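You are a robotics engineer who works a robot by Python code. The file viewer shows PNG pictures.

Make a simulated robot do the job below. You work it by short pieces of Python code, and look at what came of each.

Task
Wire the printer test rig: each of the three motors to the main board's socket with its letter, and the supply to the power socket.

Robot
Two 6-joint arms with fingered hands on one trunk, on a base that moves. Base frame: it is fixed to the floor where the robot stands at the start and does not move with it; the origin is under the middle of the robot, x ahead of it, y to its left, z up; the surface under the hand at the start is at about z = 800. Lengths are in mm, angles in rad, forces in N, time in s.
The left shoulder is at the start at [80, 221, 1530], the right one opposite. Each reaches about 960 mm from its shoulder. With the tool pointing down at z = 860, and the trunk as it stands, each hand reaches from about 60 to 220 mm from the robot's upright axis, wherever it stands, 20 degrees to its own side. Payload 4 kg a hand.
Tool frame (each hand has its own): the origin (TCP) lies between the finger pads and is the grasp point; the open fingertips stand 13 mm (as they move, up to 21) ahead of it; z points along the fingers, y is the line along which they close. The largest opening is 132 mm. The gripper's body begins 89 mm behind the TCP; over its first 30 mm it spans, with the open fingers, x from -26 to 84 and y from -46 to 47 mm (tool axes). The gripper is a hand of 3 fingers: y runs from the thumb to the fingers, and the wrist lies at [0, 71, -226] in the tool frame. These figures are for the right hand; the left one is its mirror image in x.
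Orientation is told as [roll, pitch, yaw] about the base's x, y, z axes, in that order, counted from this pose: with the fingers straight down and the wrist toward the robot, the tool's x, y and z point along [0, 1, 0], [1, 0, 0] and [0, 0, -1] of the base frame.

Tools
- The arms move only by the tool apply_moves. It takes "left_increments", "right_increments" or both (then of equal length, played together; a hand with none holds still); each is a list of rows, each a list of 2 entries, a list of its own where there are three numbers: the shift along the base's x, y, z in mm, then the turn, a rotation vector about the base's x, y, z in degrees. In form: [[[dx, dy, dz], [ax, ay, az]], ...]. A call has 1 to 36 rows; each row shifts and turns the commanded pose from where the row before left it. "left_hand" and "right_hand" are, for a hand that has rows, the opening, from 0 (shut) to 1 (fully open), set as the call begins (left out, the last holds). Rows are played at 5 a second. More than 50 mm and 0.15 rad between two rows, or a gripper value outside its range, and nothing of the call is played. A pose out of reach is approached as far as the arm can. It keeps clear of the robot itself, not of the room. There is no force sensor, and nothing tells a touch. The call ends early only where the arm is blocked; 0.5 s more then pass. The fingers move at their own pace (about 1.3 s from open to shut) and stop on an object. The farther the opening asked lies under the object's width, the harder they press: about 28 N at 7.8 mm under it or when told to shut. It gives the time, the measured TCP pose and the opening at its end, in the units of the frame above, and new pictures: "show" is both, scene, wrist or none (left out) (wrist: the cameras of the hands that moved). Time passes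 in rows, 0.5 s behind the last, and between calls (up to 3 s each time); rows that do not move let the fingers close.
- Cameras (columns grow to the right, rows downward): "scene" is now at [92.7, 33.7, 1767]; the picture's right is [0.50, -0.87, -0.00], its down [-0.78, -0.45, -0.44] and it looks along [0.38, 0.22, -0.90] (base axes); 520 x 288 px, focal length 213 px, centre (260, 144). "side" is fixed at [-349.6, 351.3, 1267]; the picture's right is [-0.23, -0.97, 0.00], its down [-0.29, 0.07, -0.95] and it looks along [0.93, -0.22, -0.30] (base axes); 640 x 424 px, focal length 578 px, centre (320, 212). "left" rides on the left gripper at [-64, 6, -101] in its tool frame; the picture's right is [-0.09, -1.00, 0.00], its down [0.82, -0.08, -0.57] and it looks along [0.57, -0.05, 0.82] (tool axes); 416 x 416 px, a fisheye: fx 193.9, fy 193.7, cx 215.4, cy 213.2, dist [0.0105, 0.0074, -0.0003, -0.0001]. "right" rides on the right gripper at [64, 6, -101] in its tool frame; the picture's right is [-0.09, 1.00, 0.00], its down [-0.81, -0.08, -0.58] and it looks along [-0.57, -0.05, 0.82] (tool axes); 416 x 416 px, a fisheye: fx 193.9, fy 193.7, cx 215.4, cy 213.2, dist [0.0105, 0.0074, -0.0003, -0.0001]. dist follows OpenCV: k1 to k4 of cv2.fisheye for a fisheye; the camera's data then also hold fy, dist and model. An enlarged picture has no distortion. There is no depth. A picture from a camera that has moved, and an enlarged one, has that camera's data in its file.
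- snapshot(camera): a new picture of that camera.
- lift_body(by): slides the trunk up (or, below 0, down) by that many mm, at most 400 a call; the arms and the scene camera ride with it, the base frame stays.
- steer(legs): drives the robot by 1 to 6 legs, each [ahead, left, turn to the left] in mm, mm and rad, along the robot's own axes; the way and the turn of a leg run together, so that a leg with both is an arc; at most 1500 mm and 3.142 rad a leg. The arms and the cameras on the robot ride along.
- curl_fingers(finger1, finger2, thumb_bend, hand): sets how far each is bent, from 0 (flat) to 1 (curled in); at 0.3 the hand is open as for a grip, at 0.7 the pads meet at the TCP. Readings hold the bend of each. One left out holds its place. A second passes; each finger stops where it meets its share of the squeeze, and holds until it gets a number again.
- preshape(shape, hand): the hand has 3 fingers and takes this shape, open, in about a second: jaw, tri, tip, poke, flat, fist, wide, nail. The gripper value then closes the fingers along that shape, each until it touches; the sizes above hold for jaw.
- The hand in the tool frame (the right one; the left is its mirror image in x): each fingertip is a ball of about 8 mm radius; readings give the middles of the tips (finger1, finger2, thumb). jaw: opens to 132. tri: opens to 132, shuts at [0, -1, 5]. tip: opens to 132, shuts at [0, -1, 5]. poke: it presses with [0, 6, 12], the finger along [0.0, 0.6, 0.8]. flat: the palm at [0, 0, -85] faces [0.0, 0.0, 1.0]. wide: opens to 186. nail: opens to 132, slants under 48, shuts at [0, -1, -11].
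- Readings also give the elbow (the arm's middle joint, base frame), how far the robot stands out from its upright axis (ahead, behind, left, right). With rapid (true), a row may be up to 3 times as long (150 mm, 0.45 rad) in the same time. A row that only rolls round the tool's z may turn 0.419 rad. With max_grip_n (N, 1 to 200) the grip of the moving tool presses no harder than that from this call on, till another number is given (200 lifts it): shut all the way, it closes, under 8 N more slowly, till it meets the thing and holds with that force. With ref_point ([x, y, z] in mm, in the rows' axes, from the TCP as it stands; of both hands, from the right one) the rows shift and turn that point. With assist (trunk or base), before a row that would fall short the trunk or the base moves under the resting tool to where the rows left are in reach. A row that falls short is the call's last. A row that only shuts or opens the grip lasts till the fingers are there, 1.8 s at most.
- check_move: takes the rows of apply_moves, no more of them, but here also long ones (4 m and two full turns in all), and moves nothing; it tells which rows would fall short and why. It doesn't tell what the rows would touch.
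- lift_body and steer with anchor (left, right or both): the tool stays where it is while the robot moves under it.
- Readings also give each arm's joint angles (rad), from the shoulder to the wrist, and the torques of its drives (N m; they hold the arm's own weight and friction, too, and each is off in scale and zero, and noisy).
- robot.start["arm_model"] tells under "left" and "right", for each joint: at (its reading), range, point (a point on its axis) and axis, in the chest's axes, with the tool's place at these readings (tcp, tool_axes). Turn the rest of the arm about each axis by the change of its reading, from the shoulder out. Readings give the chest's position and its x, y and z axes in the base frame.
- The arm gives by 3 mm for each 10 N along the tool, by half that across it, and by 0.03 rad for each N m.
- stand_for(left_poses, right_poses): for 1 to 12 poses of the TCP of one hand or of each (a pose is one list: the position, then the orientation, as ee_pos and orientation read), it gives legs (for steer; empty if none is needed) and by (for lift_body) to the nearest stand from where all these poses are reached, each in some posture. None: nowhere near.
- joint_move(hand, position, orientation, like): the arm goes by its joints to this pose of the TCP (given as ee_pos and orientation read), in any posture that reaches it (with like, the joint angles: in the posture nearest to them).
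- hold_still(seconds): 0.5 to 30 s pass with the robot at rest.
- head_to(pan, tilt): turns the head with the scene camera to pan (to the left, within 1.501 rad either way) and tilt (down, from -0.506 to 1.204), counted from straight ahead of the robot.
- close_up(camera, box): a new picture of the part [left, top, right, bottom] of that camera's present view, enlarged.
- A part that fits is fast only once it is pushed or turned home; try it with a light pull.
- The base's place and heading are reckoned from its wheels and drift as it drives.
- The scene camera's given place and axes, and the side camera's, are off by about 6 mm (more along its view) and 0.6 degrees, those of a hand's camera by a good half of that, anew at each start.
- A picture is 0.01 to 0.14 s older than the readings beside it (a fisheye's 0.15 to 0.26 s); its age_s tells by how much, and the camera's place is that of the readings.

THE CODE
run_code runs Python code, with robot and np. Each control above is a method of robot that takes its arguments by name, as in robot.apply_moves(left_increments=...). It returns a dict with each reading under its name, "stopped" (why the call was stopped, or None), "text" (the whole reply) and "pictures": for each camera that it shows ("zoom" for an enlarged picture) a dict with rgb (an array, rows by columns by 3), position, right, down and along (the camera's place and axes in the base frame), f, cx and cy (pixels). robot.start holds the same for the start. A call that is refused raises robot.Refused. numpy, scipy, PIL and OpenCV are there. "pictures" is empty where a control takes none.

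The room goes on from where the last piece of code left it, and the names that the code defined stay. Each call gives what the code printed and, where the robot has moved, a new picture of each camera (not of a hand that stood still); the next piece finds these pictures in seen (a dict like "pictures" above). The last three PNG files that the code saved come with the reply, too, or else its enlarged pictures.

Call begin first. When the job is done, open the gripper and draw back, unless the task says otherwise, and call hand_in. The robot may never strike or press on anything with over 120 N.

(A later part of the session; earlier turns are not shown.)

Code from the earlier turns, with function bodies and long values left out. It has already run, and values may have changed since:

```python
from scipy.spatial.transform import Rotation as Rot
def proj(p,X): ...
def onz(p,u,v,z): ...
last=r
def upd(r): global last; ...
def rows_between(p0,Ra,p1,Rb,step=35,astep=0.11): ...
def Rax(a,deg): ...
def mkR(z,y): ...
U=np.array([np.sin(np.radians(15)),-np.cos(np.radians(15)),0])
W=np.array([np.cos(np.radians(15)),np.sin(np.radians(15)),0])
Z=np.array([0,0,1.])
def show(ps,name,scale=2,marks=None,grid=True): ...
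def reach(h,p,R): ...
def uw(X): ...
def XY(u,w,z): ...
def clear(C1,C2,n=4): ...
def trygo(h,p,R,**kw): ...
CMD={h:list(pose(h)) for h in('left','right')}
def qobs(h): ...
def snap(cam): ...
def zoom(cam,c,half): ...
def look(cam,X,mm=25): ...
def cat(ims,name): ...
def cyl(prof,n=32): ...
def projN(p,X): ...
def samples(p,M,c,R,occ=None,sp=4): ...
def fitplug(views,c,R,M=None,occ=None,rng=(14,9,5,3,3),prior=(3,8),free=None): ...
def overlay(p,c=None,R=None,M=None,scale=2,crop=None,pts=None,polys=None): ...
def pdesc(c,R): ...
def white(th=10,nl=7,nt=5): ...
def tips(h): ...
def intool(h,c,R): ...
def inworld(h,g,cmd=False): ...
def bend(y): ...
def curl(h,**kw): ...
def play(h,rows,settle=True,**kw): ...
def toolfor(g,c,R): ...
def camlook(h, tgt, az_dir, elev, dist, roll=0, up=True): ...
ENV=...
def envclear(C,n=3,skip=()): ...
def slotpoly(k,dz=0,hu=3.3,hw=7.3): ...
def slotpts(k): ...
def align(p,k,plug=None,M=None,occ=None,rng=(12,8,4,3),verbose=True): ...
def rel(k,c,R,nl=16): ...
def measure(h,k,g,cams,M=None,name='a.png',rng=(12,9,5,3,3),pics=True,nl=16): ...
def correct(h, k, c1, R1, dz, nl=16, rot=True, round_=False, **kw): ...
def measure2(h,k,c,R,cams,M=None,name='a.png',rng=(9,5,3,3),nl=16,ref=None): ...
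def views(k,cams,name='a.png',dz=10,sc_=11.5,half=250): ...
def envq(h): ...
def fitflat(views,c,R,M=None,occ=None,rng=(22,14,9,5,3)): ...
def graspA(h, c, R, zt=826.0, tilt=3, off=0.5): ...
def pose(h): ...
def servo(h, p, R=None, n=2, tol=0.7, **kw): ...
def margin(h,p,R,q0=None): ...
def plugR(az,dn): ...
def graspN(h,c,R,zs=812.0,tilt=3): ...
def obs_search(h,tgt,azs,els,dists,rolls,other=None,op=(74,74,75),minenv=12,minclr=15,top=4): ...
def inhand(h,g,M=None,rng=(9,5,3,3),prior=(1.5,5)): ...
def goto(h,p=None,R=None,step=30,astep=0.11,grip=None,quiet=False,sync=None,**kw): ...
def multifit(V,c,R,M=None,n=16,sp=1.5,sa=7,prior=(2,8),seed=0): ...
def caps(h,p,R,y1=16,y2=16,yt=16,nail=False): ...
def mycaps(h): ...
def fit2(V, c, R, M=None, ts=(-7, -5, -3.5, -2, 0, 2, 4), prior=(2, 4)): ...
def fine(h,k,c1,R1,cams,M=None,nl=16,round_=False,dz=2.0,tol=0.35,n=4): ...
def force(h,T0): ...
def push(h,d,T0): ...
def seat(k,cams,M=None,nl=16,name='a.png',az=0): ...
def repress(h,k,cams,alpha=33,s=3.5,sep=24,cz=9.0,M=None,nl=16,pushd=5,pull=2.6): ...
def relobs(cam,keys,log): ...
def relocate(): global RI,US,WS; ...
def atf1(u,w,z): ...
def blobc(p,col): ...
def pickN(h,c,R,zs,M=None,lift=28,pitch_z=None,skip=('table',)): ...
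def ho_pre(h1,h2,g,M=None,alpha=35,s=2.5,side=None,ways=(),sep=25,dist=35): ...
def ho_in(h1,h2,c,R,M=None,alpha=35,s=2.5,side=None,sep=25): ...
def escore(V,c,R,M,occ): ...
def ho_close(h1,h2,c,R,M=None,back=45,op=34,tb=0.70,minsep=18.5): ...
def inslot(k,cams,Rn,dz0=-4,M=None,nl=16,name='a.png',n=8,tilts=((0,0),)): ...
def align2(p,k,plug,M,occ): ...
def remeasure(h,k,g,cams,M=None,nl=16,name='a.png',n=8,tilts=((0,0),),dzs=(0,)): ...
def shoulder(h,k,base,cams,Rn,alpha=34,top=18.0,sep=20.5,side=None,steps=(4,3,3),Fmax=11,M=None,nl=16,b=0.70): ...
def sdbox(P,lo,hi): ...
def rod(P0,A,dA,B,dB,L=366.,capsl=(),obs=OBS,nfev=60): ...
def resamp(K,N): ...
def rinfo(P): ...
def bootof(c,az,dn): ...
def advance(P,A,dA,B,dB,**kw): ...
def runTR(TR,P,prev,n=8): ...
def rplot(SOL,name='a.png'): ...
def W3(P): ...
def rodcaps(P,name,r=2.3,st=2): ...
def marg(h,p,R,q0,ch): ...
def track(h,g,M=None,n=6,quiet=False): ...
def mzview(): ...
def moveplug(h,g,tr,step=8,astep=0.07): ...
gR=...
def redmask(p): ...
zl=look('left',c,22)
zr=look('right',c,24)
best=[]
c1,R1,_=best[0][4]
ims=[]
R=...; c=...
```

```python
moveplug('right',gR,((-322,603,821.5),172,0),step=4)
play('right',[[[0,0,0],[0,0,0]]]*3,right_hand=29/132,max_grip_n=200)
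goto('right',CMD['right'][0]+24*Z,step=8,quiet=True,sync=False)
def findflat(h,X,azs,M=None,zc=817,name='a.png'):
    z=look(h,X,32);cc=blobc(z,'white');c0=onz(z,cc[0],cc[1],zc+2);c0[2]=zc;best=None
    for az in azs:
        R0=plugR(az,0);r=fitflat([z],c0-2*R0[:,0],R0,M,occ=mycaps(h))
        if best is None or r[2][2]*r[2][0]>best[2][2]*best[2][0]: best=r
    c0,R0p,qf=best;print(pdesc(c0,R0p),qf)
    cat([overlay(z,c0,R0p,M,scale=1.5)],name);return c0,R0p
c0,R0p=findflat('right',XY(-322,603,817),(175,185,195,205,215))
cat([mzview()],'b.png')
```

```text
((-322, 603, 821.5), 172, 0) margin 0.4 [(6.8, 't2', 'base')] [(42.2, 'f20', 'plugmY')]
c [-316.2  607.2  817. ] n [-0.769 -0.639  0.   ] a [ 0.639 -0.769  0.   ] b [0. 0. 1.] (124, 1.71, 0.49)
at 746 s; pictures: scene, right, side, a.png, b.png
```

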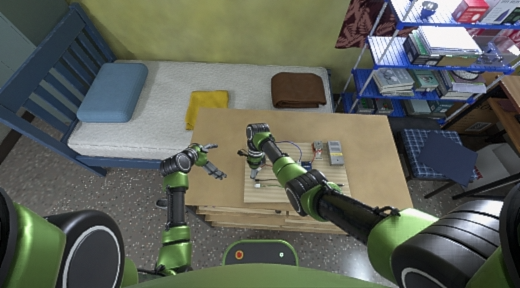

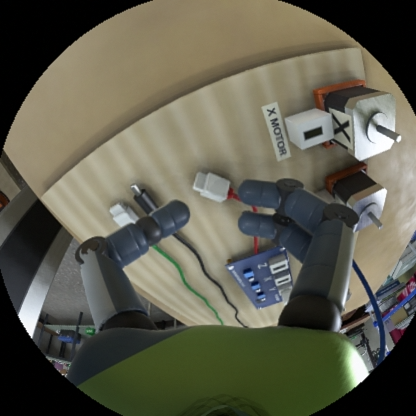

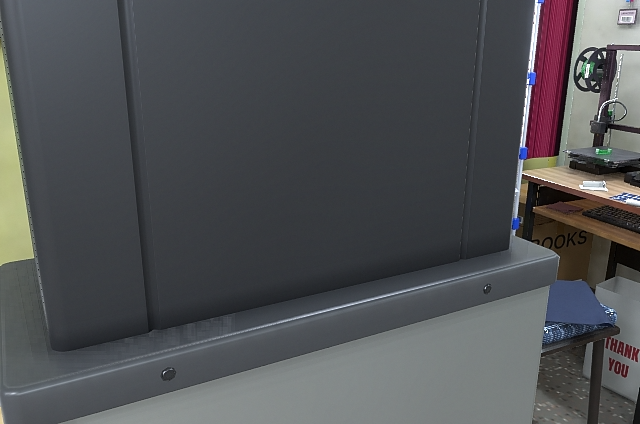

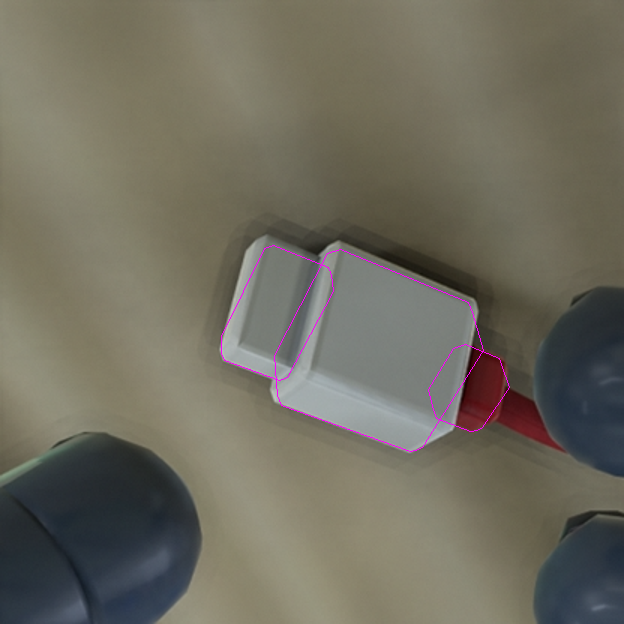

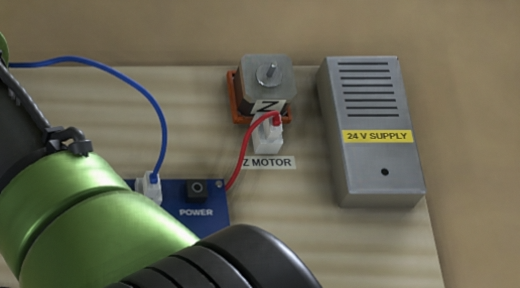

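```python
zl=look('left',c0,22);zr=look('right',c0,28);best=[]
for rol in (-80,-55,-30,0,30,55):
    R0=Rax(R0p[:,0],rol)@R0p
    r=multifit([zl,zr],c0+[0,0,2*(rol!=0)],R0,n=5,sp=1.5,sa=6);best.append((r[2][-1],rol,r))
best.sort(key=lambda t:-t[0])
for b in best[:4]: print(b[:2],pdesc(*b[2][:2]),b[2][2])
c1,R1,_=best[0][2]
cat([overlay(zl,c1,R1,scale=1.5),overlay(zr,c1,R1,scale=1.5)],'a.png')
```

```text
(0.8, -80) c [-319.8  608.2  822.4] n [-0.795 -0.605  0.052] a [-0.405  0.465 -0.787] b [ 0.452 -0.647 -0.614] (206, 0.42, 0.75, 0.8)
(0.8, 55) c [-319.8  608.2  822.3] n [-0.795 -0.605  0.052] a [ 0.407 -0.467  0.785] b [-0.451  0.645  0.618] (204, 0.48, 0.76, 0.8)
(0.79, 30) c [-319.7  608.1  822.3] n [-0.795 -0.604  0.053] a [ 0.414 -0.476  0.776] b [-0.443  0.639  0.629] (202, 0.32, 0.75, 0.79)
(0.65, -30) c [-319.6  608.3  822.5] n [-0.8   -0.592  0.096] a [ 0.594 -0.804  0.   ] b [0.077 0.057 0.995] (187, 0.85, 0.6, 0.65)
at 746 s; pictures: a.png
```

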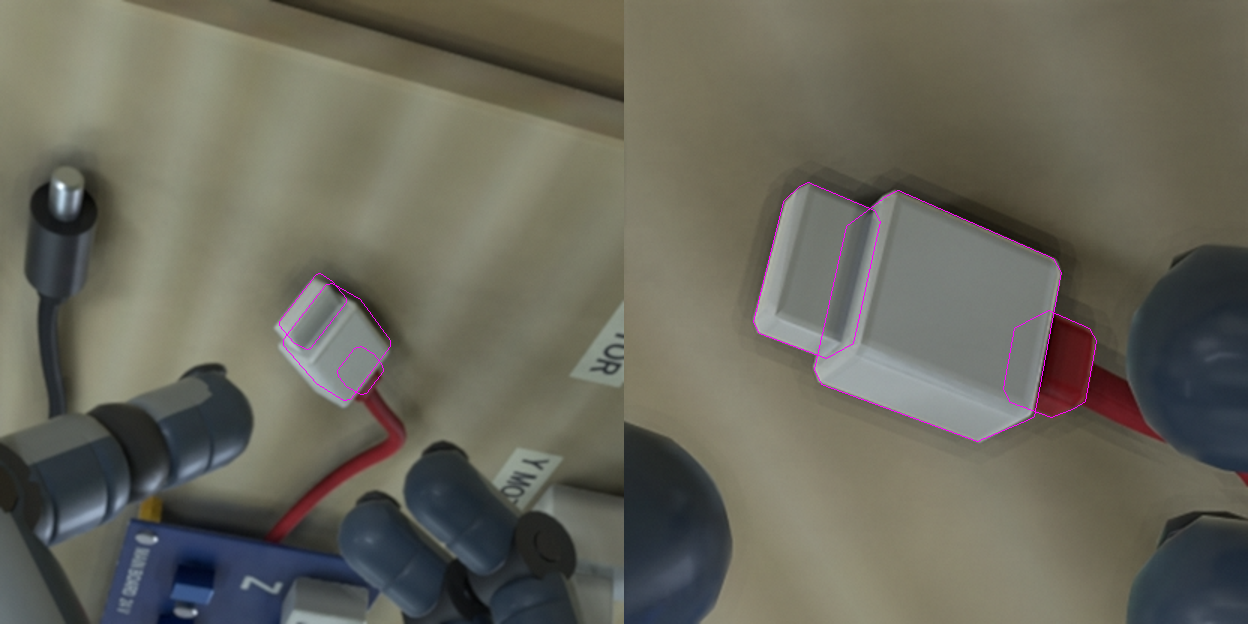

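```python
n_=R1[:,0]*[1,1,0];n_/=np.linalg.norm(n_);azp=np.degrees(np.arctan2(n_@W,n_@U))%360;print(azp)
Rf=plugR(azp,0);pg,Rg=graspN('right',c1,Rf)
dF=Rg[:,1]*[1,1,0];dF/=np.linalg.norm(dF);print(uw(dF))
th=np.array(last['right_fingertips'][2]);print(th)
def thumbat(x,zz,s=0): return np.r_[c1[:2],812+zz]+x*dF+s*n_-Rg@th
print(margin('right',thumbat(2,35),Rg)[0],envclear(caps('right',thumbat(-10,18),Rg,22,22,23,nail=True),2))
trygo('right',thumbat(3,36),Rg,step=10,quiet=True)
servo('right',thumbat(3,29),Rg,step=4)
ims=[overlay(look('left',c1,22),scale=0.9)]
off=pose('right')[0]-CMD['right'][0]
for x,zz in ((1,25),(-4,22),(-9,18)):
    goto('right',thumbat(x,zz)-off,step=2,quiet=True,sync=False);ims.append(overlay(look('left',c1,22),scale=0.9))
cat(ims,'a.png');show([look('right',c1,30)],'b.png',scale=1.3,grid=False)
```

```text
217.27827674999145
[-0.606  0.796  0.   ]
[ -0.1 -23.6 -11.1]
-1 [(2.7, 'f21', 'mXso'), (4.0, 'f22', 'mXso')]
NO: right hand would fall short: row 6, 7 (row 6: the arm is stretched; short by 3.0 mm and 0.07 rad; the last pose is in reach with the trunk moved by -50.0 mm; with assist the robot looks for a place from which the rows are in reach)
!! ['right hand out of reach, approached as far as the arm can: row 7 (row 7: the arm is stretched; short by 3.0 mm and 0.052 rad)']
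right at uw [-330.6  621.9  834. ] err [ 5.5 -5.7  3.8] [ -0.8  -1.3 -15.8] q [-0.5   0.78  0.    0.18  0.06 -1.6   0.12]
right servo at [-330.6  621.9  834. ] err [ 5.7 -7.9  2.9] q [-0.5   0.78  0.    0.18  0.06 -1.6   0.12]
!! ['right hand out of reach, approached as far as the arm can: row 2 (row 2: the arm is stretched; short by 3.0 mm and 0.0 rad)']
right at uw [-330.6  621.8  833.9] err [ 4.5 -6.3  6.8] [-0.  0. -0.] q [-0.5   0.78  0.    0.18  0.06 -1.6   0.12]
!! ['right hand out of reach, approached as far as the arm can: row 2 (row 2: the arm is stretched; short by 4.0 mm and 0.0 rad)']
right at uw [-331.9  621.2  834.7] err [ 0.2 -3.  10.6] [0.1 0.  0. ] q [-0.5   0.71  0.    0.34  0.06 -1.68  0.12]
!! ['right hand out of reach, approached as far as the arm can: row 5 (row 5: the arm is stretched; short by 3.0 mm and 0.0 rad)']
right at uw [-329.3  618.5  828.6] err [-0.3 -1.7  8.5] [ 0. -0.  0.] q [-0.5   0.74  0.    0.24  0.06 -1.62  0.12]
at 753 s; pictures: scene, right, side, a.png, b.png
```

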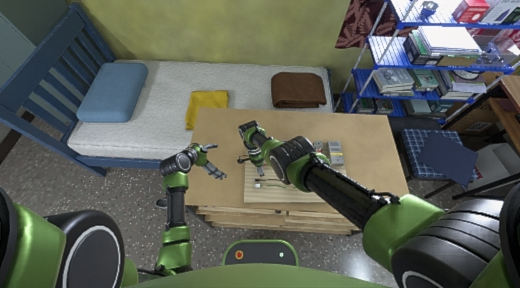

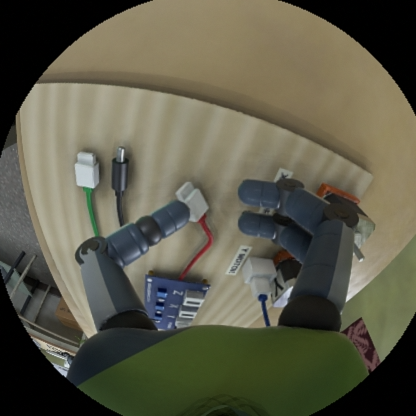

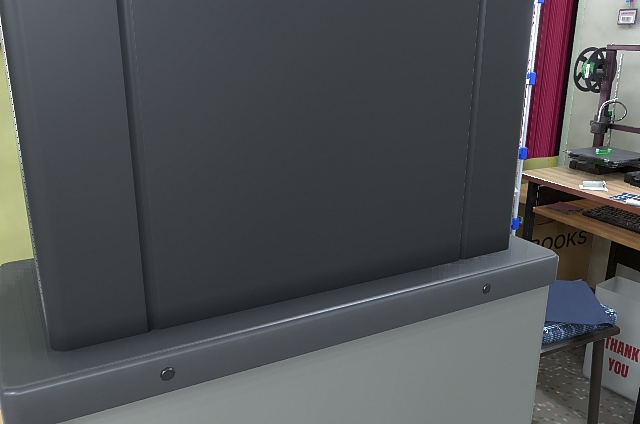

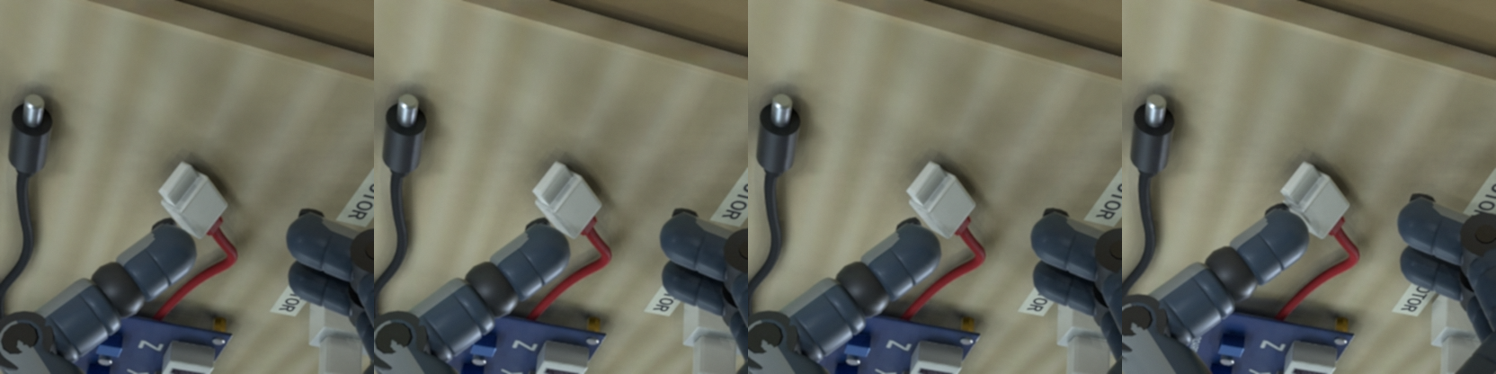

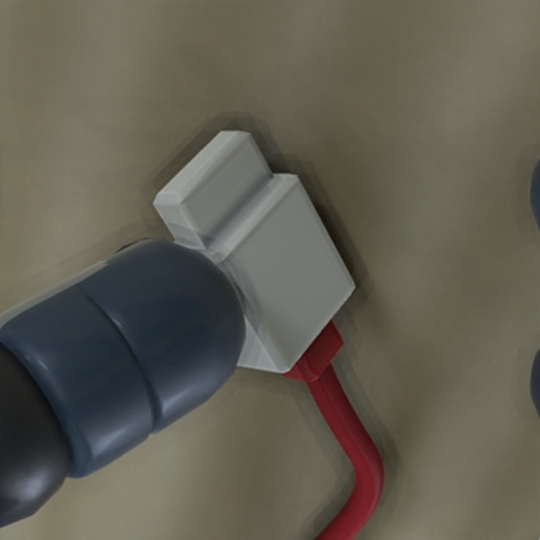

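```python
goto('right',CMD['right'][0]+38*Z,step=10,quiet=True,sync=False)
upd(robot.lift_body(by=-25));upd(robot.hold_still(seconds=0.6))
for h in ('left','right'): CMD[h]=list(pose(h));print(uw(CMD[h][0]))
print(last['chest position'])
for x,zz in ((3,36),(-9,18)): print(margin('right',thumbat(x,zz),Rg,[-0.5,0.5,0,0.8,0.06,-1.8,0.1])[0],reach('right',thumbat(x,zz),Rg)[0])
zl=look('left',c1,22);zr=look('right',c1,28)
c1,R1,qf=multifit([zl,zr],c1,R1,n=8,sp=1.5,sa=5);print(pdesc(c1,R1),qf)
cat([overlay(zl,c1,R1,scale=1.2),overlay(zr,c1,R1,scale=1.2)],'a.png')
```

```text
[-490.666  589.976  924.829]
[-327.948  618.098  842.125]
[26.7, 331.3, 1505.6]
0.22 True
0.27 True
c [-319.1  607.   821.8] n [-0.783 -0.621  0.023] a [-0.405  0.482 -0.777] b [ 0.472 -0.618 -0.629] (187, 0.24, 0.98, 0.9)
at 756 s; pictures: scene, right, left, side, a.png
```

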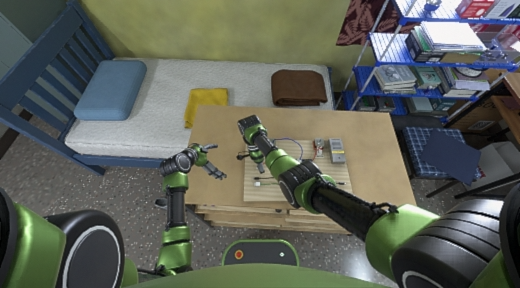

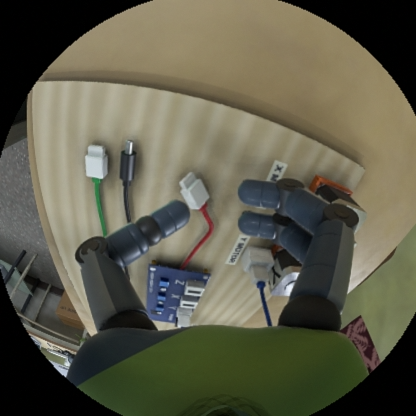

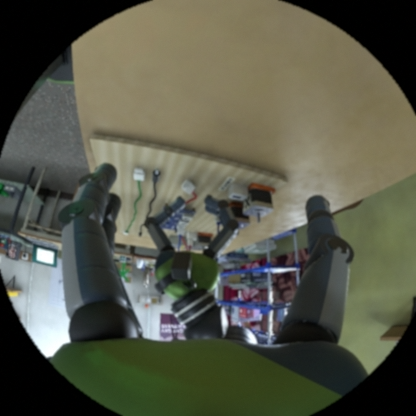

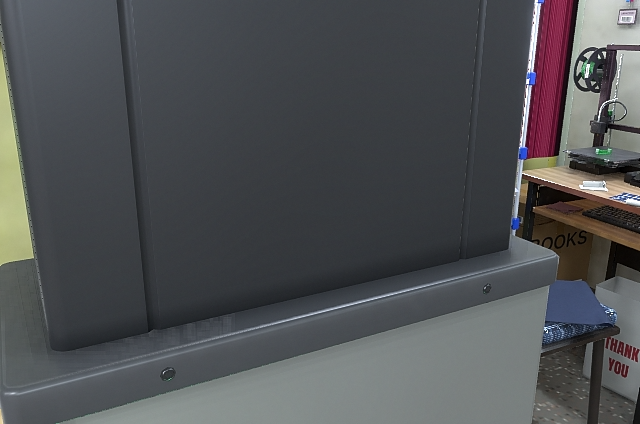

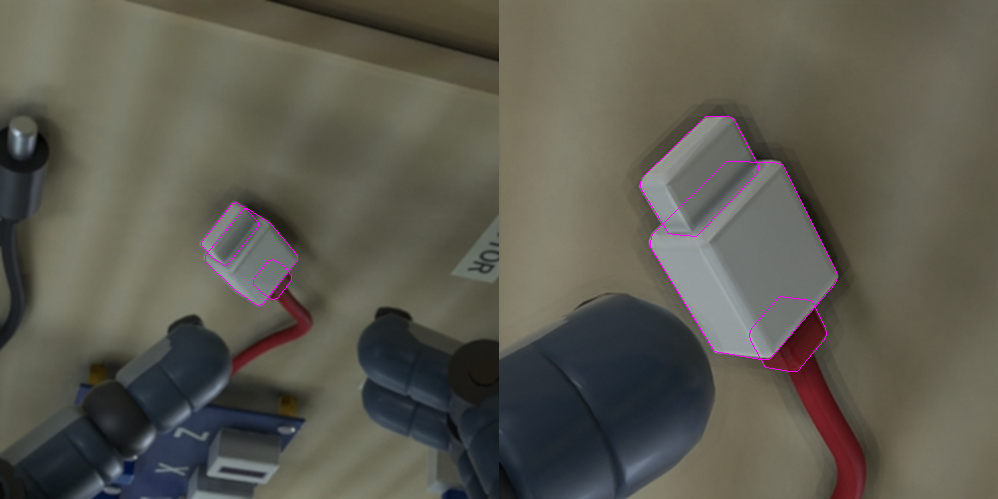

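```python
play('right',[[[0,0,0],[0,0,0]]]*3,right_hand=15/132)
t=last['right_fingertips'];th=np.array(t[2]);print(t)
for x,zz in ((3,29),(1,25),(-9,18)): print(envclear(caps('right',thumbat(x,zz),Rg,t[0][1],t[1][1],-t[2][1],nail=True),2))
if trygo('right',thumbat(3,36),Rg,step=10,quiet=True):
    servo('right',thumbat(3,29),Rg,step=4)
    ims=[overlay(look('left',c1,22),scale=0.9)]
    off=pose('right')[0]-CMD['right'][0]
    for x,zz in ((1,25),(-4,22),(-9,18)):
        if goto('right',thumbat(x,zz)-off,step=2,quiet=True,sync=False): break
        ims.append(overlay(look('left',c1,22),scale=0.9))
    cat(ims,'a.png');show([look('right',c1,30)],'b.png',scale=1.3,grid=False)
```

```text
[[11.9, 15.3, -10.9], [-12.1, 16.4, -11.2], [0.4, -17.0, -11.4]]
[(8.0, 'f21', 'mXso'), (9.3, 'f22', 'mXso')]
[(6.7, 'f21', 'mXso'), (8.0, 'f22', 'mXso')]
[(10.4, 't2', 'base'), (11.1, 'f12', 'base')]
right servo at [-330.7  623.5  830.7] err [ 0.6 -0.1  0.2] q [-0.52  0.61  0.    0.59 -0.08 -1.83 -0.13]
at 767 s; pictures: scene, right, side, a.png, b.png
```

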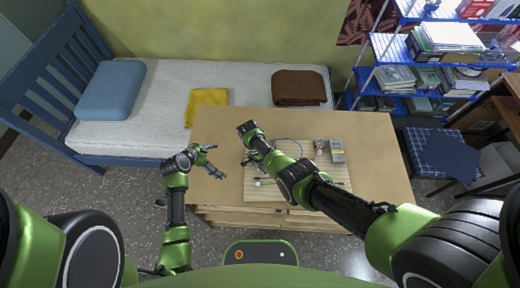

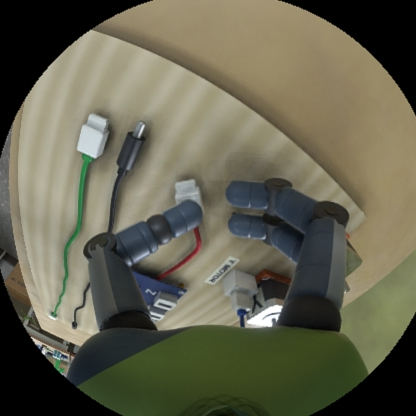

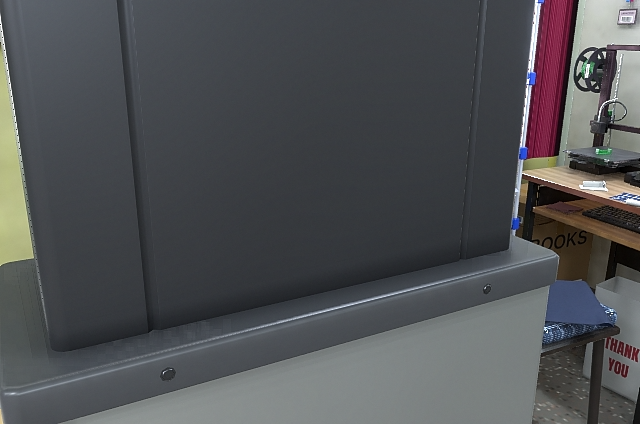

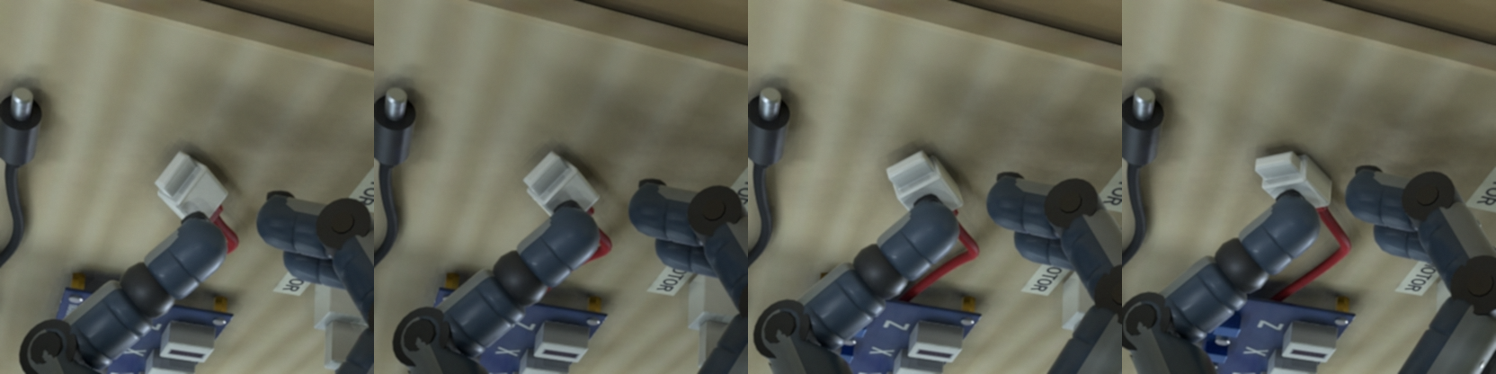

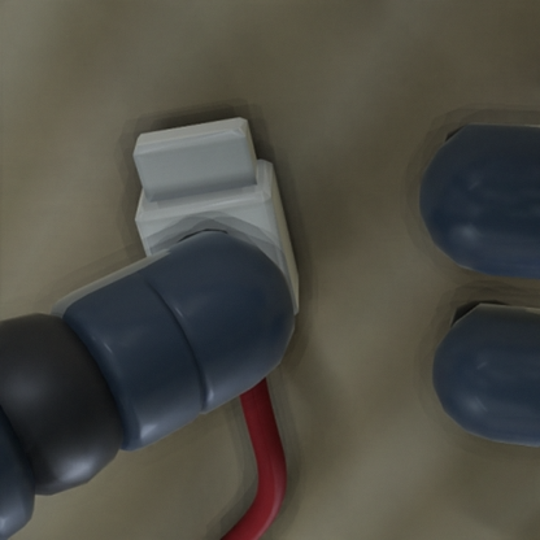

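```python
upd(robot.hold_still(seconds=4))
goto('right',CMD['right'][0]+14*Z-3*dF,step=2,quiet=True,sync=False)
goto('right',CMD['right'][0]+8*Z-12*dF,step=6,quiet=True,sync=False)
def fitroll(c,az,rols=(0,15,30,50),name='a.png',cams=('left','right')):
    V=[look(cam,c,24) for cam in cams];best=[]
    for rol in rols:
        R0=plugR(az,0);R0=Rax(R0[:,0],rol)@R0;cc=c.copy();cc[2]=812+8*abs(np.sin(np.radians(rol)))+5*np.cos(np.radians(rol))
        r=multifit(V,cc,R0,n=6,sp=2,sa=5);best.append((r[2][-1],rol,r))
    best.sort(key=lambda t:-t[0]);c1,R1,qf=best[0][2]
    if R1[2,2]<0: R1=R1*[1,-1,-1]
    print(pdesc(c1,R1),qf,'roll',np.degrees(np.arcsin(R1[2,1])).round())
    cat([overlay(v,c1,R1,scale=1.2) for v in V],name);return c1,R1
c2,R2=fitroll(c1-5*dF,azp)
```

```text
c [-318.3  603.8  822.5] n [-0.704 -0.709  0.042] a [ 0.461 -0.412  0.786] b [-0.54   0.572  0.617] (175, 0.48, 0.95, 0.89) roll 52.0
at 776 s; pictures: scene, right, side, a.png
```

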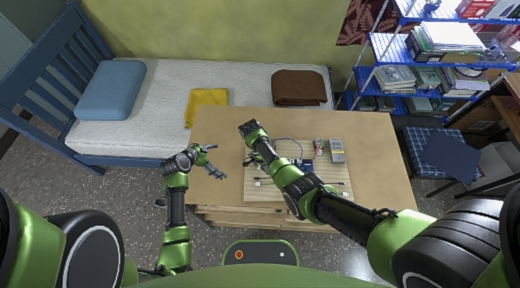

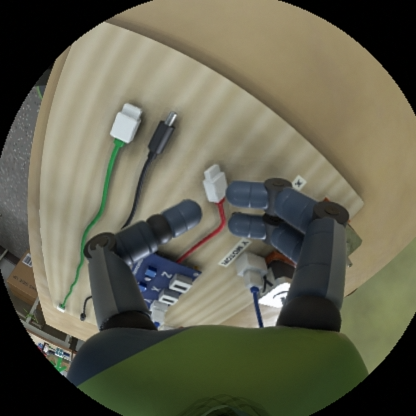

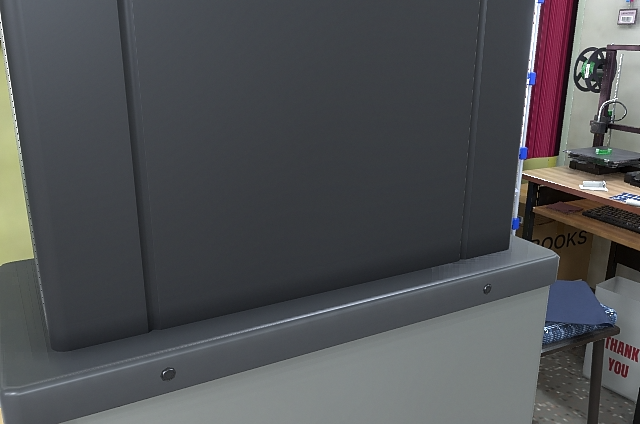

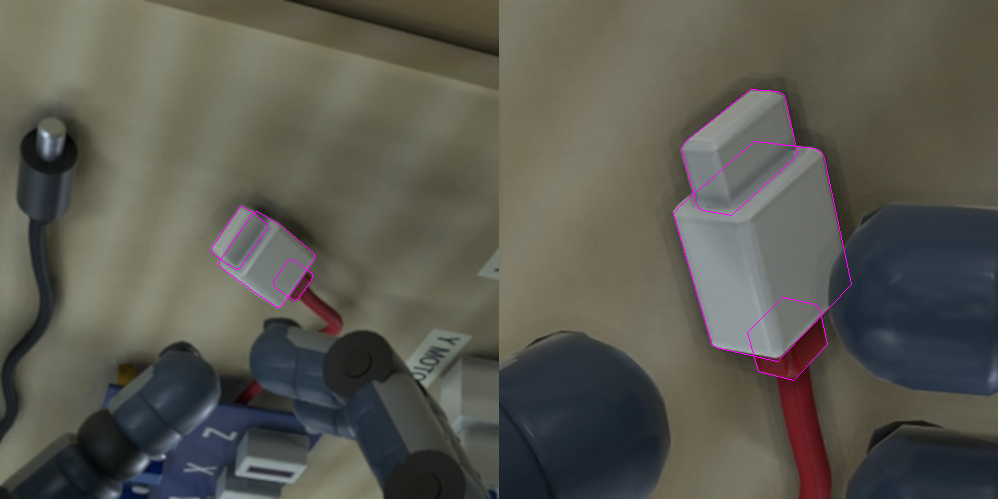

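```python
n_=R2[:,0]*[1,1,0];n_/=np.linalg.norm(n_);azp=np.degrees(np.arctan2(n_@W,n_@U))%360;Rf=plugR(azp,0);dF=-Rf[:,1]
cf=np.r_[c2[:2],817.]-6*dF
pg,Rg=graspN('right',cf,Rf);print(azp,uw(cf),margin('right',pg,Rg)[0],reach('right',pg,Rg)[0])
CR=caps('right',pg,Rg,22,22,23,nail=True);CRc=caps('right',pg,Rg,14,14,15,nail=True)
print(envclear(CR,5,skip=('base','table')))
tipT=cf+4*n_+13*Z
out=[]
for nm,tp in (('t',np.array([0,-74,4.])),('f1',np.array([-12,74,5.]))):
  for az in (180,195,210,225):
    for el in (25,35,45,55):
      for ro in range(-180,180,30):
        zz=-(Rax(Z,az)@U*np.cos(np.radians(el))+Z*np.sin(np.radians(el)))
        Rl=mkR(zz,Rax(zz,ro)@np.cross(zz,Z));pl=tipT-Rl@tp
        C=caps('left',pl,Rl,74,74 if nm=='t' else 30,74)
        ec=envclear([x for x in C if x[0] not in(nm+'2',)],1)[0][0]
        if ec<12: continue
        hc=clear([x for x in C if x[0]!=nm+'2'],CR+CRc,1)[0][0];hc2=clear([x for x in C if x[0]==nm+'2'],CR+CRc,1)[0][0]
        if hc<8: continue
        m,q=margin('left',pl,Rl)
        if m<0.15: continue
        out.append((np.abs(q-np.array(last['left_joint angles'])).sum().round(1),nm,az,el,ro,m,ec,hc,hc2,pl,Rl))
out.sort(key=lambda t:t[0])
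for o in out[:14]: print(o[:9],uw(o[9]).round())
```

```text
225.19441426555935 [-314.009  599.539  817.   ] 0.2 True
[(21.6, 'f21', 'mXso'), (24.1, 'f20', 'mXso'), (25.4, 'f22', 'mXso'), (39.2, 'f11', 'mXso'), (40.2, 'f10', 'mXso')]
(np.float64(5.6), 't', 225, 25, -30, 0.92, 19.7, 11.7, 1.3) [-263.  560.  865.]
at 776 s; pictures: scene, side
```

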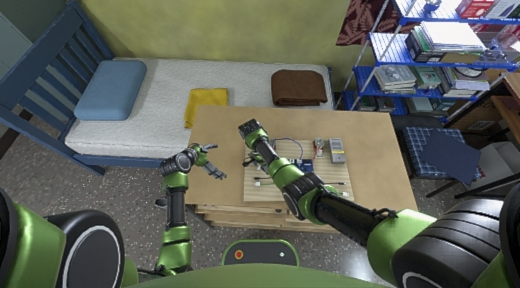

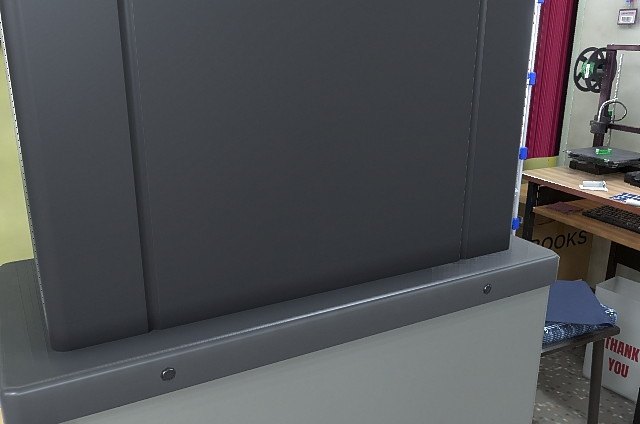

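```python
r=upd(robot.preshape(shape='poke',hand='left'));print(r['left_fingertips'],r['left_bend'],r['left_opening'])
upd(robot.hold_still(seconds=0.5))
pl,Rl=pose('left');print(uw(pl),[uw(Rl[:,i]).round(2) for i in range(3)])
s=snap('scene');z=zoom('scene',proj(s,pl-40*Rl[:,2]),43)
cat([overlay(z,scale=2,pts=list(tips('left'))+[pl])],'a.png')
show([snap('left')],'b.png',scale=1.5,grid=False)
```

```text
[[-12.6, 12.8, -19.3], [12.2, 12.4, -20.4], [0.4, 25.8, -11.5]] [0.75, 0.75, 0.71] 0.0
[-490.599  589.864  924.829] [array([0.81, 0.22, 0.54]), array([ 0.28, -0.96, -0.03]), array([ 0.52,  0.17, -0.84])]
at 778 s; pictures: scene, left, side, a.png, b.png
```

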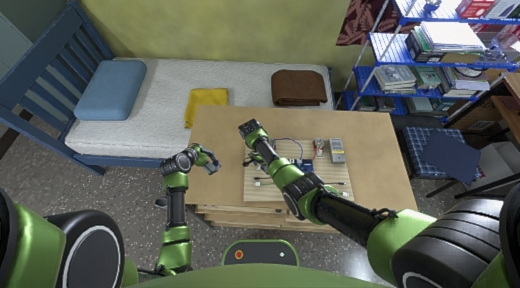

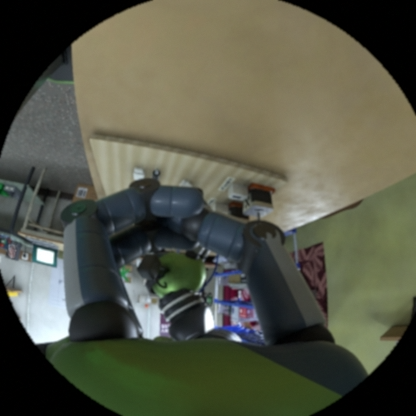

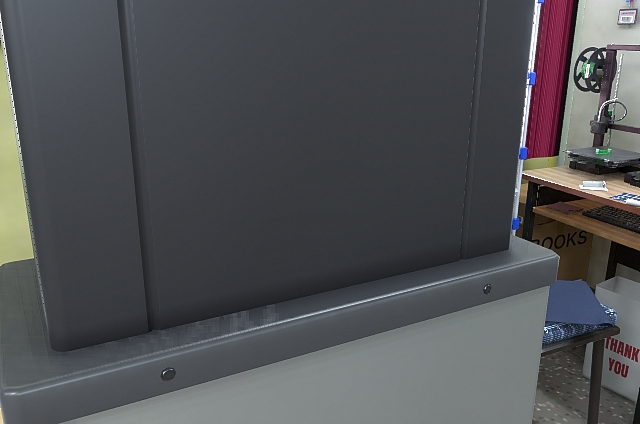

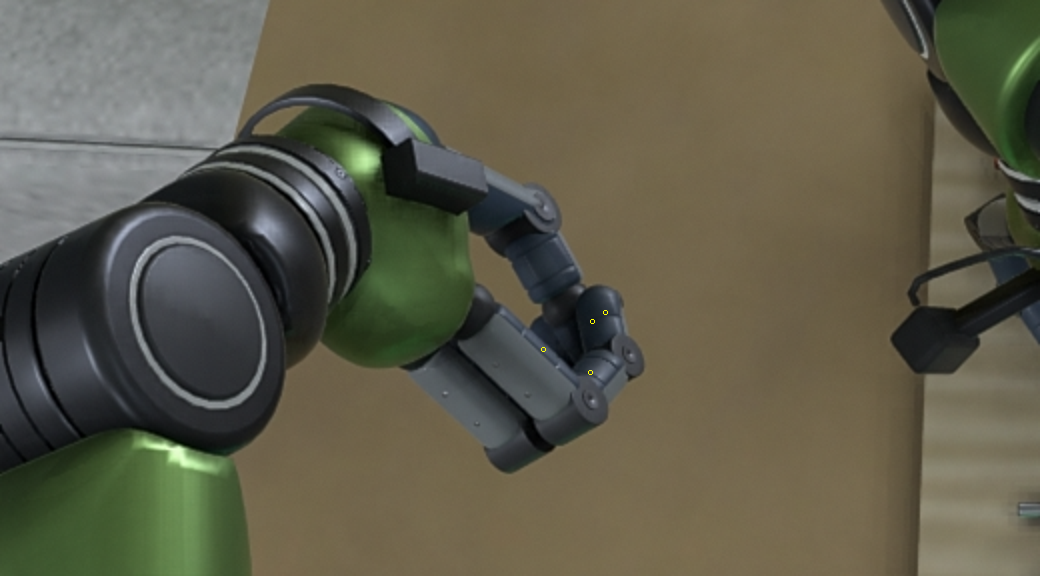

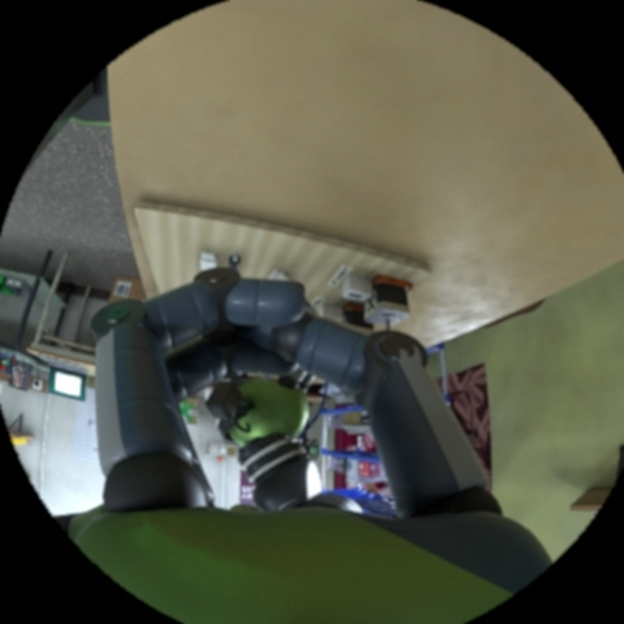

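```python
upd(robot.preshape(shape='jaw',hand='left'))
def sph(C,skip=()):
    P=[];r=[]
    for nm,a,b,rr in C:
        if nm in skip: continue
        n=max(2,int(np.linalg.norm(b-a)/6)+1);P.append(a+np.linspace(0,1,n)[:,None]*(b-a));r+= [rr]*n
    return np.vstack(P),np.array(r)
from scipy.spatial.distance import cdist
def fclear(A,B): return (cdist(A[0],B[0])-A[1][:,None]-B[1][None]).min()
ELO=np.array([v[0] for v in ENV.values()]);EHI=np.array([v[1] for v in ENV.values()])
def fenv(A):
    Q=np.stack([A[0]@U,A[0]@W,A[0][:,2]],1)[:,None]
    return (np.linalg.norm(np.maximum(0,np.maximum(ELO-Q,Q-EHI)),axis=2)-A[1][:,None]).min()
SR=sph(CR+CRc+caps('right',pg+[0,0,14],Rg,22,22,23,nail=True));out=[]
for nm,tp,ops in (('t',np.array([0,-74,4.]),[(74,74,74),(25,25,74)]),('f1',np.array([-12,74,5.]),[(74,25,74),(74,25,25)]),('f2',np.array([12,74,5.]),[(25,74,74),(25,74,25)])):
 for op in ops:
  S0=sph(caps('left',np.zeros(3),np.eye(3),*op),skip=(nm+'2',))
  for az in range(165,271,15):
    for el in (10,20,30,40):
      for ro in range(-180,180,20):
        zz=-(Rax(Z,az)@U*np.cos(np.radians(el))+Z*np.sin(np.radians(el)))
        Rl=mkR(zz,Rax(zz,ro)@np.cross(zz,Z));pl=tipT-Rl@tp;A=(pl+S0[0]@Rl.T,S0[1])
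        ec=fenv(A)
        if ec<11: continue
        hc=fclear(A,SR)
        if hc<8: continue
        out.append([nm,op,az,el,ro,round(ec,1),round(hc,1),pl,Rl])
print(len(out));res=[]
for o in out:
    m,q=margin('left',o[7],o[8],[0,0.2,0,1.3,0.2,-0.7,-1.0])
    if m>0.15: res.append(o+[m,q])
res.sort(key=lambda o:-min(o[5],18)-min(o[6],20)-5*min(o[9],.5))
for o in res[:16]: print(o[:7],o[9],o[10].round(1),uw(o[7]).round(),uw(o[8][:,1]).round(1))
```

```text
10
['t', (74, 74, 74), 225, 20, -40, np.float64(19.2), np.float64(9.7)] 0.9 [-0.7 -0.3  0.   1.5 -0.8 -0.7 -0.2] [-268.  565.  876.] [ 0.7 -0.4  0.6]
['t', (25, 25, 74), 225, 20, -40, np.float64(19.2), np.float64(9.7)] 0.9 [-0.7 -0.3  0.   1.5 -0.8 -0.7 -0.2] [-268.  565.  876.] [ 0.7 -0.4  0.6]
['t', (74, 74, 74), 225, 30, -20, np.float64(20.1), np.float64(8.4)] 0.93 [-0.8 -0.2  0.   1.5 -1.  -0.8 -0.3] [-261.  554.  854.] [ 0.8 -0.5  0.3]
['t', (25, 25, 74), 225, 30, -20, np.float64(20.1), np.float64(8.4)] 0.93 [-0.8 -0.2  0.   1.5 -1.  -0.8 -0.3] [-261.  554.  854.] [ 0.8 -0.5  0.3]
['t', (74, 74, 74), 225, 10, -40, np.float64(16.2), np.float64(9.7)] 0.88 [-0.7 -0.3  0.   1.4 -1.1 -0.5  0.3] [-274.  560.  878.] [ 0.6 -0.5  0.6]
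['t', (25, 25, 74), 225, 10, -40, np.float64(16.2), np.float64(9.2)] 0.88 [-0.7 -0.3  0.   1.4 -1.1 -0.5  0.3] [-274.  560.  878.] [ 0.6 -0.5  0.6]
['t', (74, 74, 74), 270, 10, -160, np.float64(14.2), np.float64(8.4)] 0.73 [-0.4 -0.3  0.   1.3  2.1 -0.3 -0.9] [-386.  597.  856.] [-0.9  0.1  0.3]
['t', (25, 25, 74), 270, 10, -160, np.float64(14.2), np.float64(8.4)] 0.73 [-0.4 -0.3  0.   1.3  2.1 -0.3 -0.9] [-386.  597.  856.] [-0.9  0.1  0.3]
['t', (74, 74, 74), 255, 30, -180, np.float64(11.1), np.float64(8.5)] 0.96 [-0.1 -0.2  0.   1.3  1.4 -0.9  0.1] [-389.  613.  832.] [-1.   0.3  0. ]
['t', (25, 25, 74), 255, 30, -180, np.float64(11.1), np.float64(8.5)] 0.96 [-0.1 -0.2  0.   1.3  1.4 -0.9  0.1] [-389.  613.  832.] [-1.   0.3  0. ]
at 779 s; pictures: scene, left, side
```

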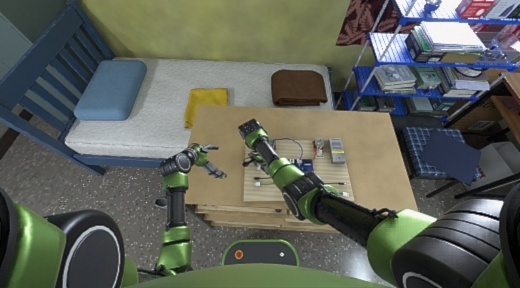

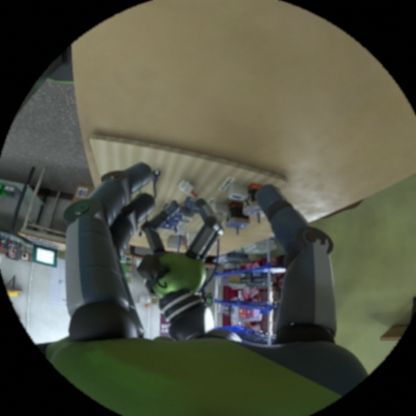

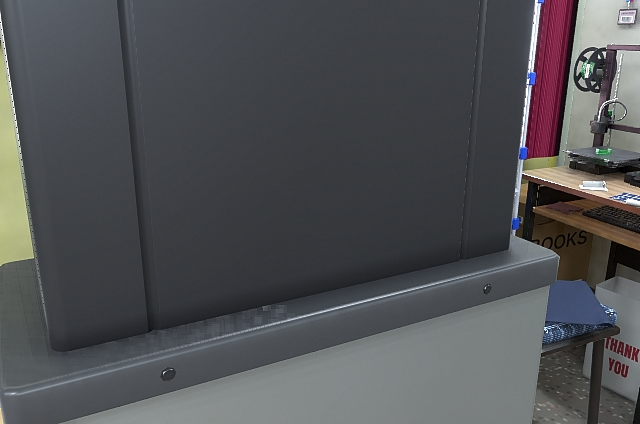

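```python
out=[]
for nm,tp,ops in (('t',np.array([0,-74,4.]),[(74,74,74)]),('f1',np.array([-12,74,5.]),[(74,25,74),(74,25,25)]),('f2',np.array([12,74,5.]),[(25,74,74),(25,74,25)])):
 for op in ops:
  C0=caps('left',np.zeros(3),np.eye(3),*op);S0=sph(C0,skip=(nm+'2',nm+'1'));S1=sph([x for x in C0 if x[0] in(nm+'2',nm+'1')])
  for az in range(165,271,15):
    for el in (10,20,30,40):
      for ro in range(-180,180,20):
        zz=-(Rax(Z,az)@U*np.cos(np.radians(el))+Z*np.sin(np.radians(el)))
        Rl=mkR(zz,Rax(zz,ro)@np.cross(zz,Z));pl=tipT-Rl@tp;A=(pl+S0[0]@Rl.T,S0[1]);A1=(pl+S1[0]@Rl.T,S1[1])
        ec=fenv(A)
        if ec<16 or fenv(A1)<8: continue
        hc=fclear(A,SR)
        if hc<14: continue
        h1=fclear(A1,sph(CR+CRc))
        if h1<0: continue
        out.append([nm,op,az,el,ro,round(float(ec),1),round(float(hc),1),pl,Rl,round(float(h1),1)])
print(len(out));res=[]
for o in out:
    m,q=margin('left',o[7],o[8],[0,0.2,0,1.3,0.2,-0.7,-1.0])
    if m>0.15: res.append(o+[m,q])
res.sort(key=lambda o:-min(o[5],22)-min(o[6],28)-5*min(o[10],.5))
for o in res[:16]: print(o[:7],o[9],o[10],o[11].round(1),uw(o[7]).round(),uw(o[8][:,1]).round(1),uw(o[8][:,0]).round(1))
```

```text
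11
['t', (74, 74, 74), 225, 10, -40, 19.3, 25.1] 1.3 0.88 [-0.7 -0.3  0.   1.4 -1.1 -0.5  0.3] [-274.  560.  878.] [ 0.6 -0.5  0.6] [-0.4  0.5  0.8]
['t', (74, 74, 74), 240, 20, -40, 32.6, 21.3] 1.3 0.99 [-0.8 -0.2  0.   1.4 -0.9 -1.   0.2] [-261.  579.  876.] [ 0.8 -0.2  0.6] [-0.4  0.5  0.7]
['t', (74, 74, 74), 240, 10, -40, 19.3, 22.4] 1.3 0.97 [-0.9 -0.2  0.   1.4 -1.1 -0.9  0.5] [-266.  572.  878.] [ 0.7 -0.3  0.6] [-0.5  0.4  0.8]
['t', (74, 74, 74), 240, 30, -20, 25.0, 18.2] 1.3 0.9 [-0.9 -0.1  0.   1.4 -1.  -1.1 -0. ] [-252.  570.  854.] [ 0.9 -0.3  0.3] [-0.1  0.6  0.8]
['t', (74, 74, 74), 240, 30, -40, 38.5, 16.4] 1.3 0.89 [-0.8 -0.1  0.   1.5 -0.7 -1.1 -0.1] [-258.  586.  873.] [ 0.8 -0.1  0.6] [-0.4  0.7  0.7]
['t', (74, 74, 74), 210, 10, -40, 19.3, 18.0] 1.3 0.86 [-0.4 -0.3  0.   1.4  0.1 -0.2 -1.2] [-285.  550.  878.] [ 0.5 -0.6  0.6] [-0.2  0.6  0.8]
['t', (74, 74, 74), 225, 20, -160, 27.5, 14.8] 0.6 0.62 [ 0.1  0.1  0.   1.   1.1 -1.4 -0.4] [-363.  649.  855.] [-0.6  0.7  0.3] [-0.5  0.  -0.9]
['t', (74, 74, 74), 225, 30, -20, 25.0, 14.7] 1.3 0.93 [-0.8 -0.2  0.   1.5 -1.  -0.8 -0.3] [-261.  554.  854.] [ 0.8 -0.5  0.3] [0.1 0.6 0.8]
['t', (74, 74, 74), 195, 10, -40, 20.8, 14.6] 0.9 0.53 [-0.2 -0.2  0.   1.4  1.1 -0.5 -2.5] [-298.  543.  878.] [ 0.3 -0.7  0.6] [-0.   0.7  0.8]
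['t', (74, 74, 74), 270, 10, -160, 20.5, 14.6] 1.3 0.73 [-0.4 -0.3  0.   1.3  2.1 -0.3 -0.9] [-386.  597.  856.] [-0.9  0.1  0.3] [-0.3 -0.2 -0.9]
at 779 s; pictures: none, as the robot has not moved
```

```python
az,el,ro=234,16,-40
zz=-(Rax(Z,az)@U*np.cos(np.radians(el))+Z*np.sin(np.radians(el)));RLp=mkR(zz,Rax(zz,ro)@np.cross(zz,Z))
upd(robot.hold_still(seconds=1.0));thL=np.array(last['left_fingertips'][2]);print(last['left_fingertips'])
def lthumb(x,z_,s=4): return np.r_[c2[:2],812+z_]+x*dF+s*n_-RLp@thL
for dz in (0,20,35):
    Cr=caps('right',pg+dz*Z,Rg,22,22,23,nail=True)
    print(dz,[clear(caps('left',lthumb(*xz)-b*zz,RLp,74,74,74),Cr,2) for xz,b in (((3,32),0),((-7,18),0),((3,32),40))])
print(envclear(caps('left',lthumb(-7,18),RLp,74,74,74),4))
print(reach('right',pg+35*Z,Rg)[1][:200])
pw=lthumb(3,32)-90*zz+25*Z;print(uw(pw))
pl,Rl=CMD['left']
for wp in (XY(-440,480,950),XY(-400,470,940)):
    print(reach('left',wp,RLp)[1][:300])
    rows=rows_between(pl,Rl,wp,RLp,30,0.11);p_,R_=pl.copy(),Rl.copy();mc=99;me=99
    for d,a in rows:
        p_=p_+d;R_=Rot.from_rotvec(np.radians(a)).as_matrix()@R_;A=sph(caps('left',p_,R_,74,74,74));mc=min(mc,fclear(A,sph(mycaps('right'))));me=min(me,fenv(A))
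    print(len(rows),mc,me)
```

```text
[[-11.9, 73.4, 4.8], [12.1, 73.9, 6.2], [-0.3, -74.9, 3.4]]
0 [[(11.6, 't2', 'f12'), (12.7, 'palm', 'cam')], [(7.4, 't2', 't2'), (10.7, 't2', 'f12')], [(14.9, 't0', 'cam'), (16.7, 't1', 'cam')]]
20 [[(0.6, 't2', 'f12'), (4.6, 't2', 'f22')], [(5.2, 't2', 't2'), (5.8, 't1', 't2')], [(21.6, 't2', 'f12'), (31.4, 't0', 'cam')]]
35 [[(3.4, 't2', 'f12'), (5.6, 't1', 'f12')], [(10.7, 't1', 't2'), (12.1, 't2', 't2')], [(19.2, 't2', 'f12'), (32.3, 't2', 't2')]]
[(10.6, 't2', 'base'), (18.7, 't1', 'base'), (22.6, 't2', 'table'), (30.6, 't0', 'base')]
every row is in reach
right fingertips at the last pose, as now bent (base frame): [[496.0, 476.0, 857.0], [518.0, 465.0, 857.0], [491.0, 442.0, 856.0]]
[-321.885  507.584  941.245]
every row is in reach
left fingertips at the last pose, as now bent (base frame): [[342.0, 482.0, 986.0], [353.0, 494.0, 1003.0], [362.0, 605.0, 903.0]]
13 54.33490479028272 95.17380459839046
every row is in reach
left fingertips at the last pose, as now bent (base frame): [[343.0, 440.0, 976.0], [354.0, 453.0, 994.0], [363.0, 563.0, 893.0]]
13 49.29986204267567 85.17380459839114
at 780 s; pictures: scene, side
```

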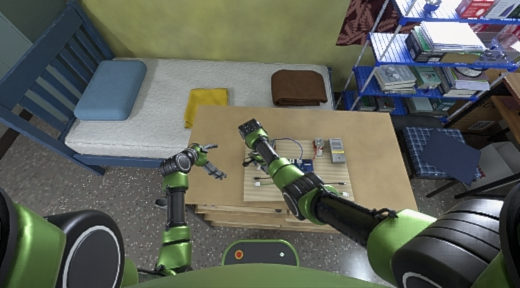

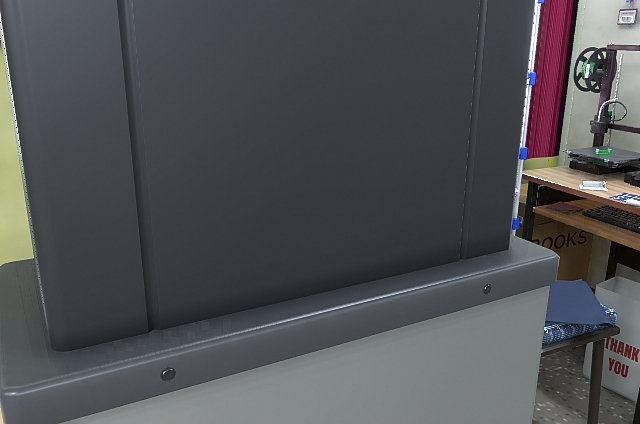

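```python
ok=trygo('right',pg+42*Z,Rg,step=10,grip=28/132,quiet=True)
ok=ok and trygo('left',XY(-400,470,940),RLp,step=30)
ok=ok and trygo('left',lthumb(3,36)-70*zz+8*Z,RLp,step=25)
print(clear(mycaps('left'),mycaps('right'),2))
ok=ok and trygo('left',lthumb(3,33)-25*zz,RLp,step=15)
print(clear(mycaps('left'),mycaps('right'),2))
c2,R2=fitroll(c2,azp,rols=(50,))
show([snap('left'),snap('right')],'b.png',scale=1.5,grid=False)
```

```text
left at uw [-398.9  471.8  940.6] err [1.1 1.8 0.6] [0.2 0.1 0. ] q [-0.6  -0.69  0.    1.94 -0.9  -0.65  0.02]
left at uw [-310.7  523.4  923.3] err [-0.2  0.3  0.5] [-0.   0.   0.1] q [-0.83 -0.43  0.    1.76 -0.92 -0.87  0.13]
[(45.0, 'f22', 'palm'), (46.1, 't0', 'cam')]
left at uw [-283.8  559.2  899.2] err [ 1.4  1.1 -0.1] [-0.1 -0.1  0.1] q [-0.79 -0.3   0.    1.6  -0.93 -0.82  0.14]
[(9.2, 't2', 'f12'), (21.3, 't1', 'f12')]
c [-315.7  606.   821.1] n [-0.701 -0.713 -0.001] a [ 0.423 -0.417  0.804] b [-0.574  0.563  0.594] (160, 0.55, 0.82, 0.72) roll 54.0
at 790 s; pictures: scene, right, left, side, a.png, b.png
```

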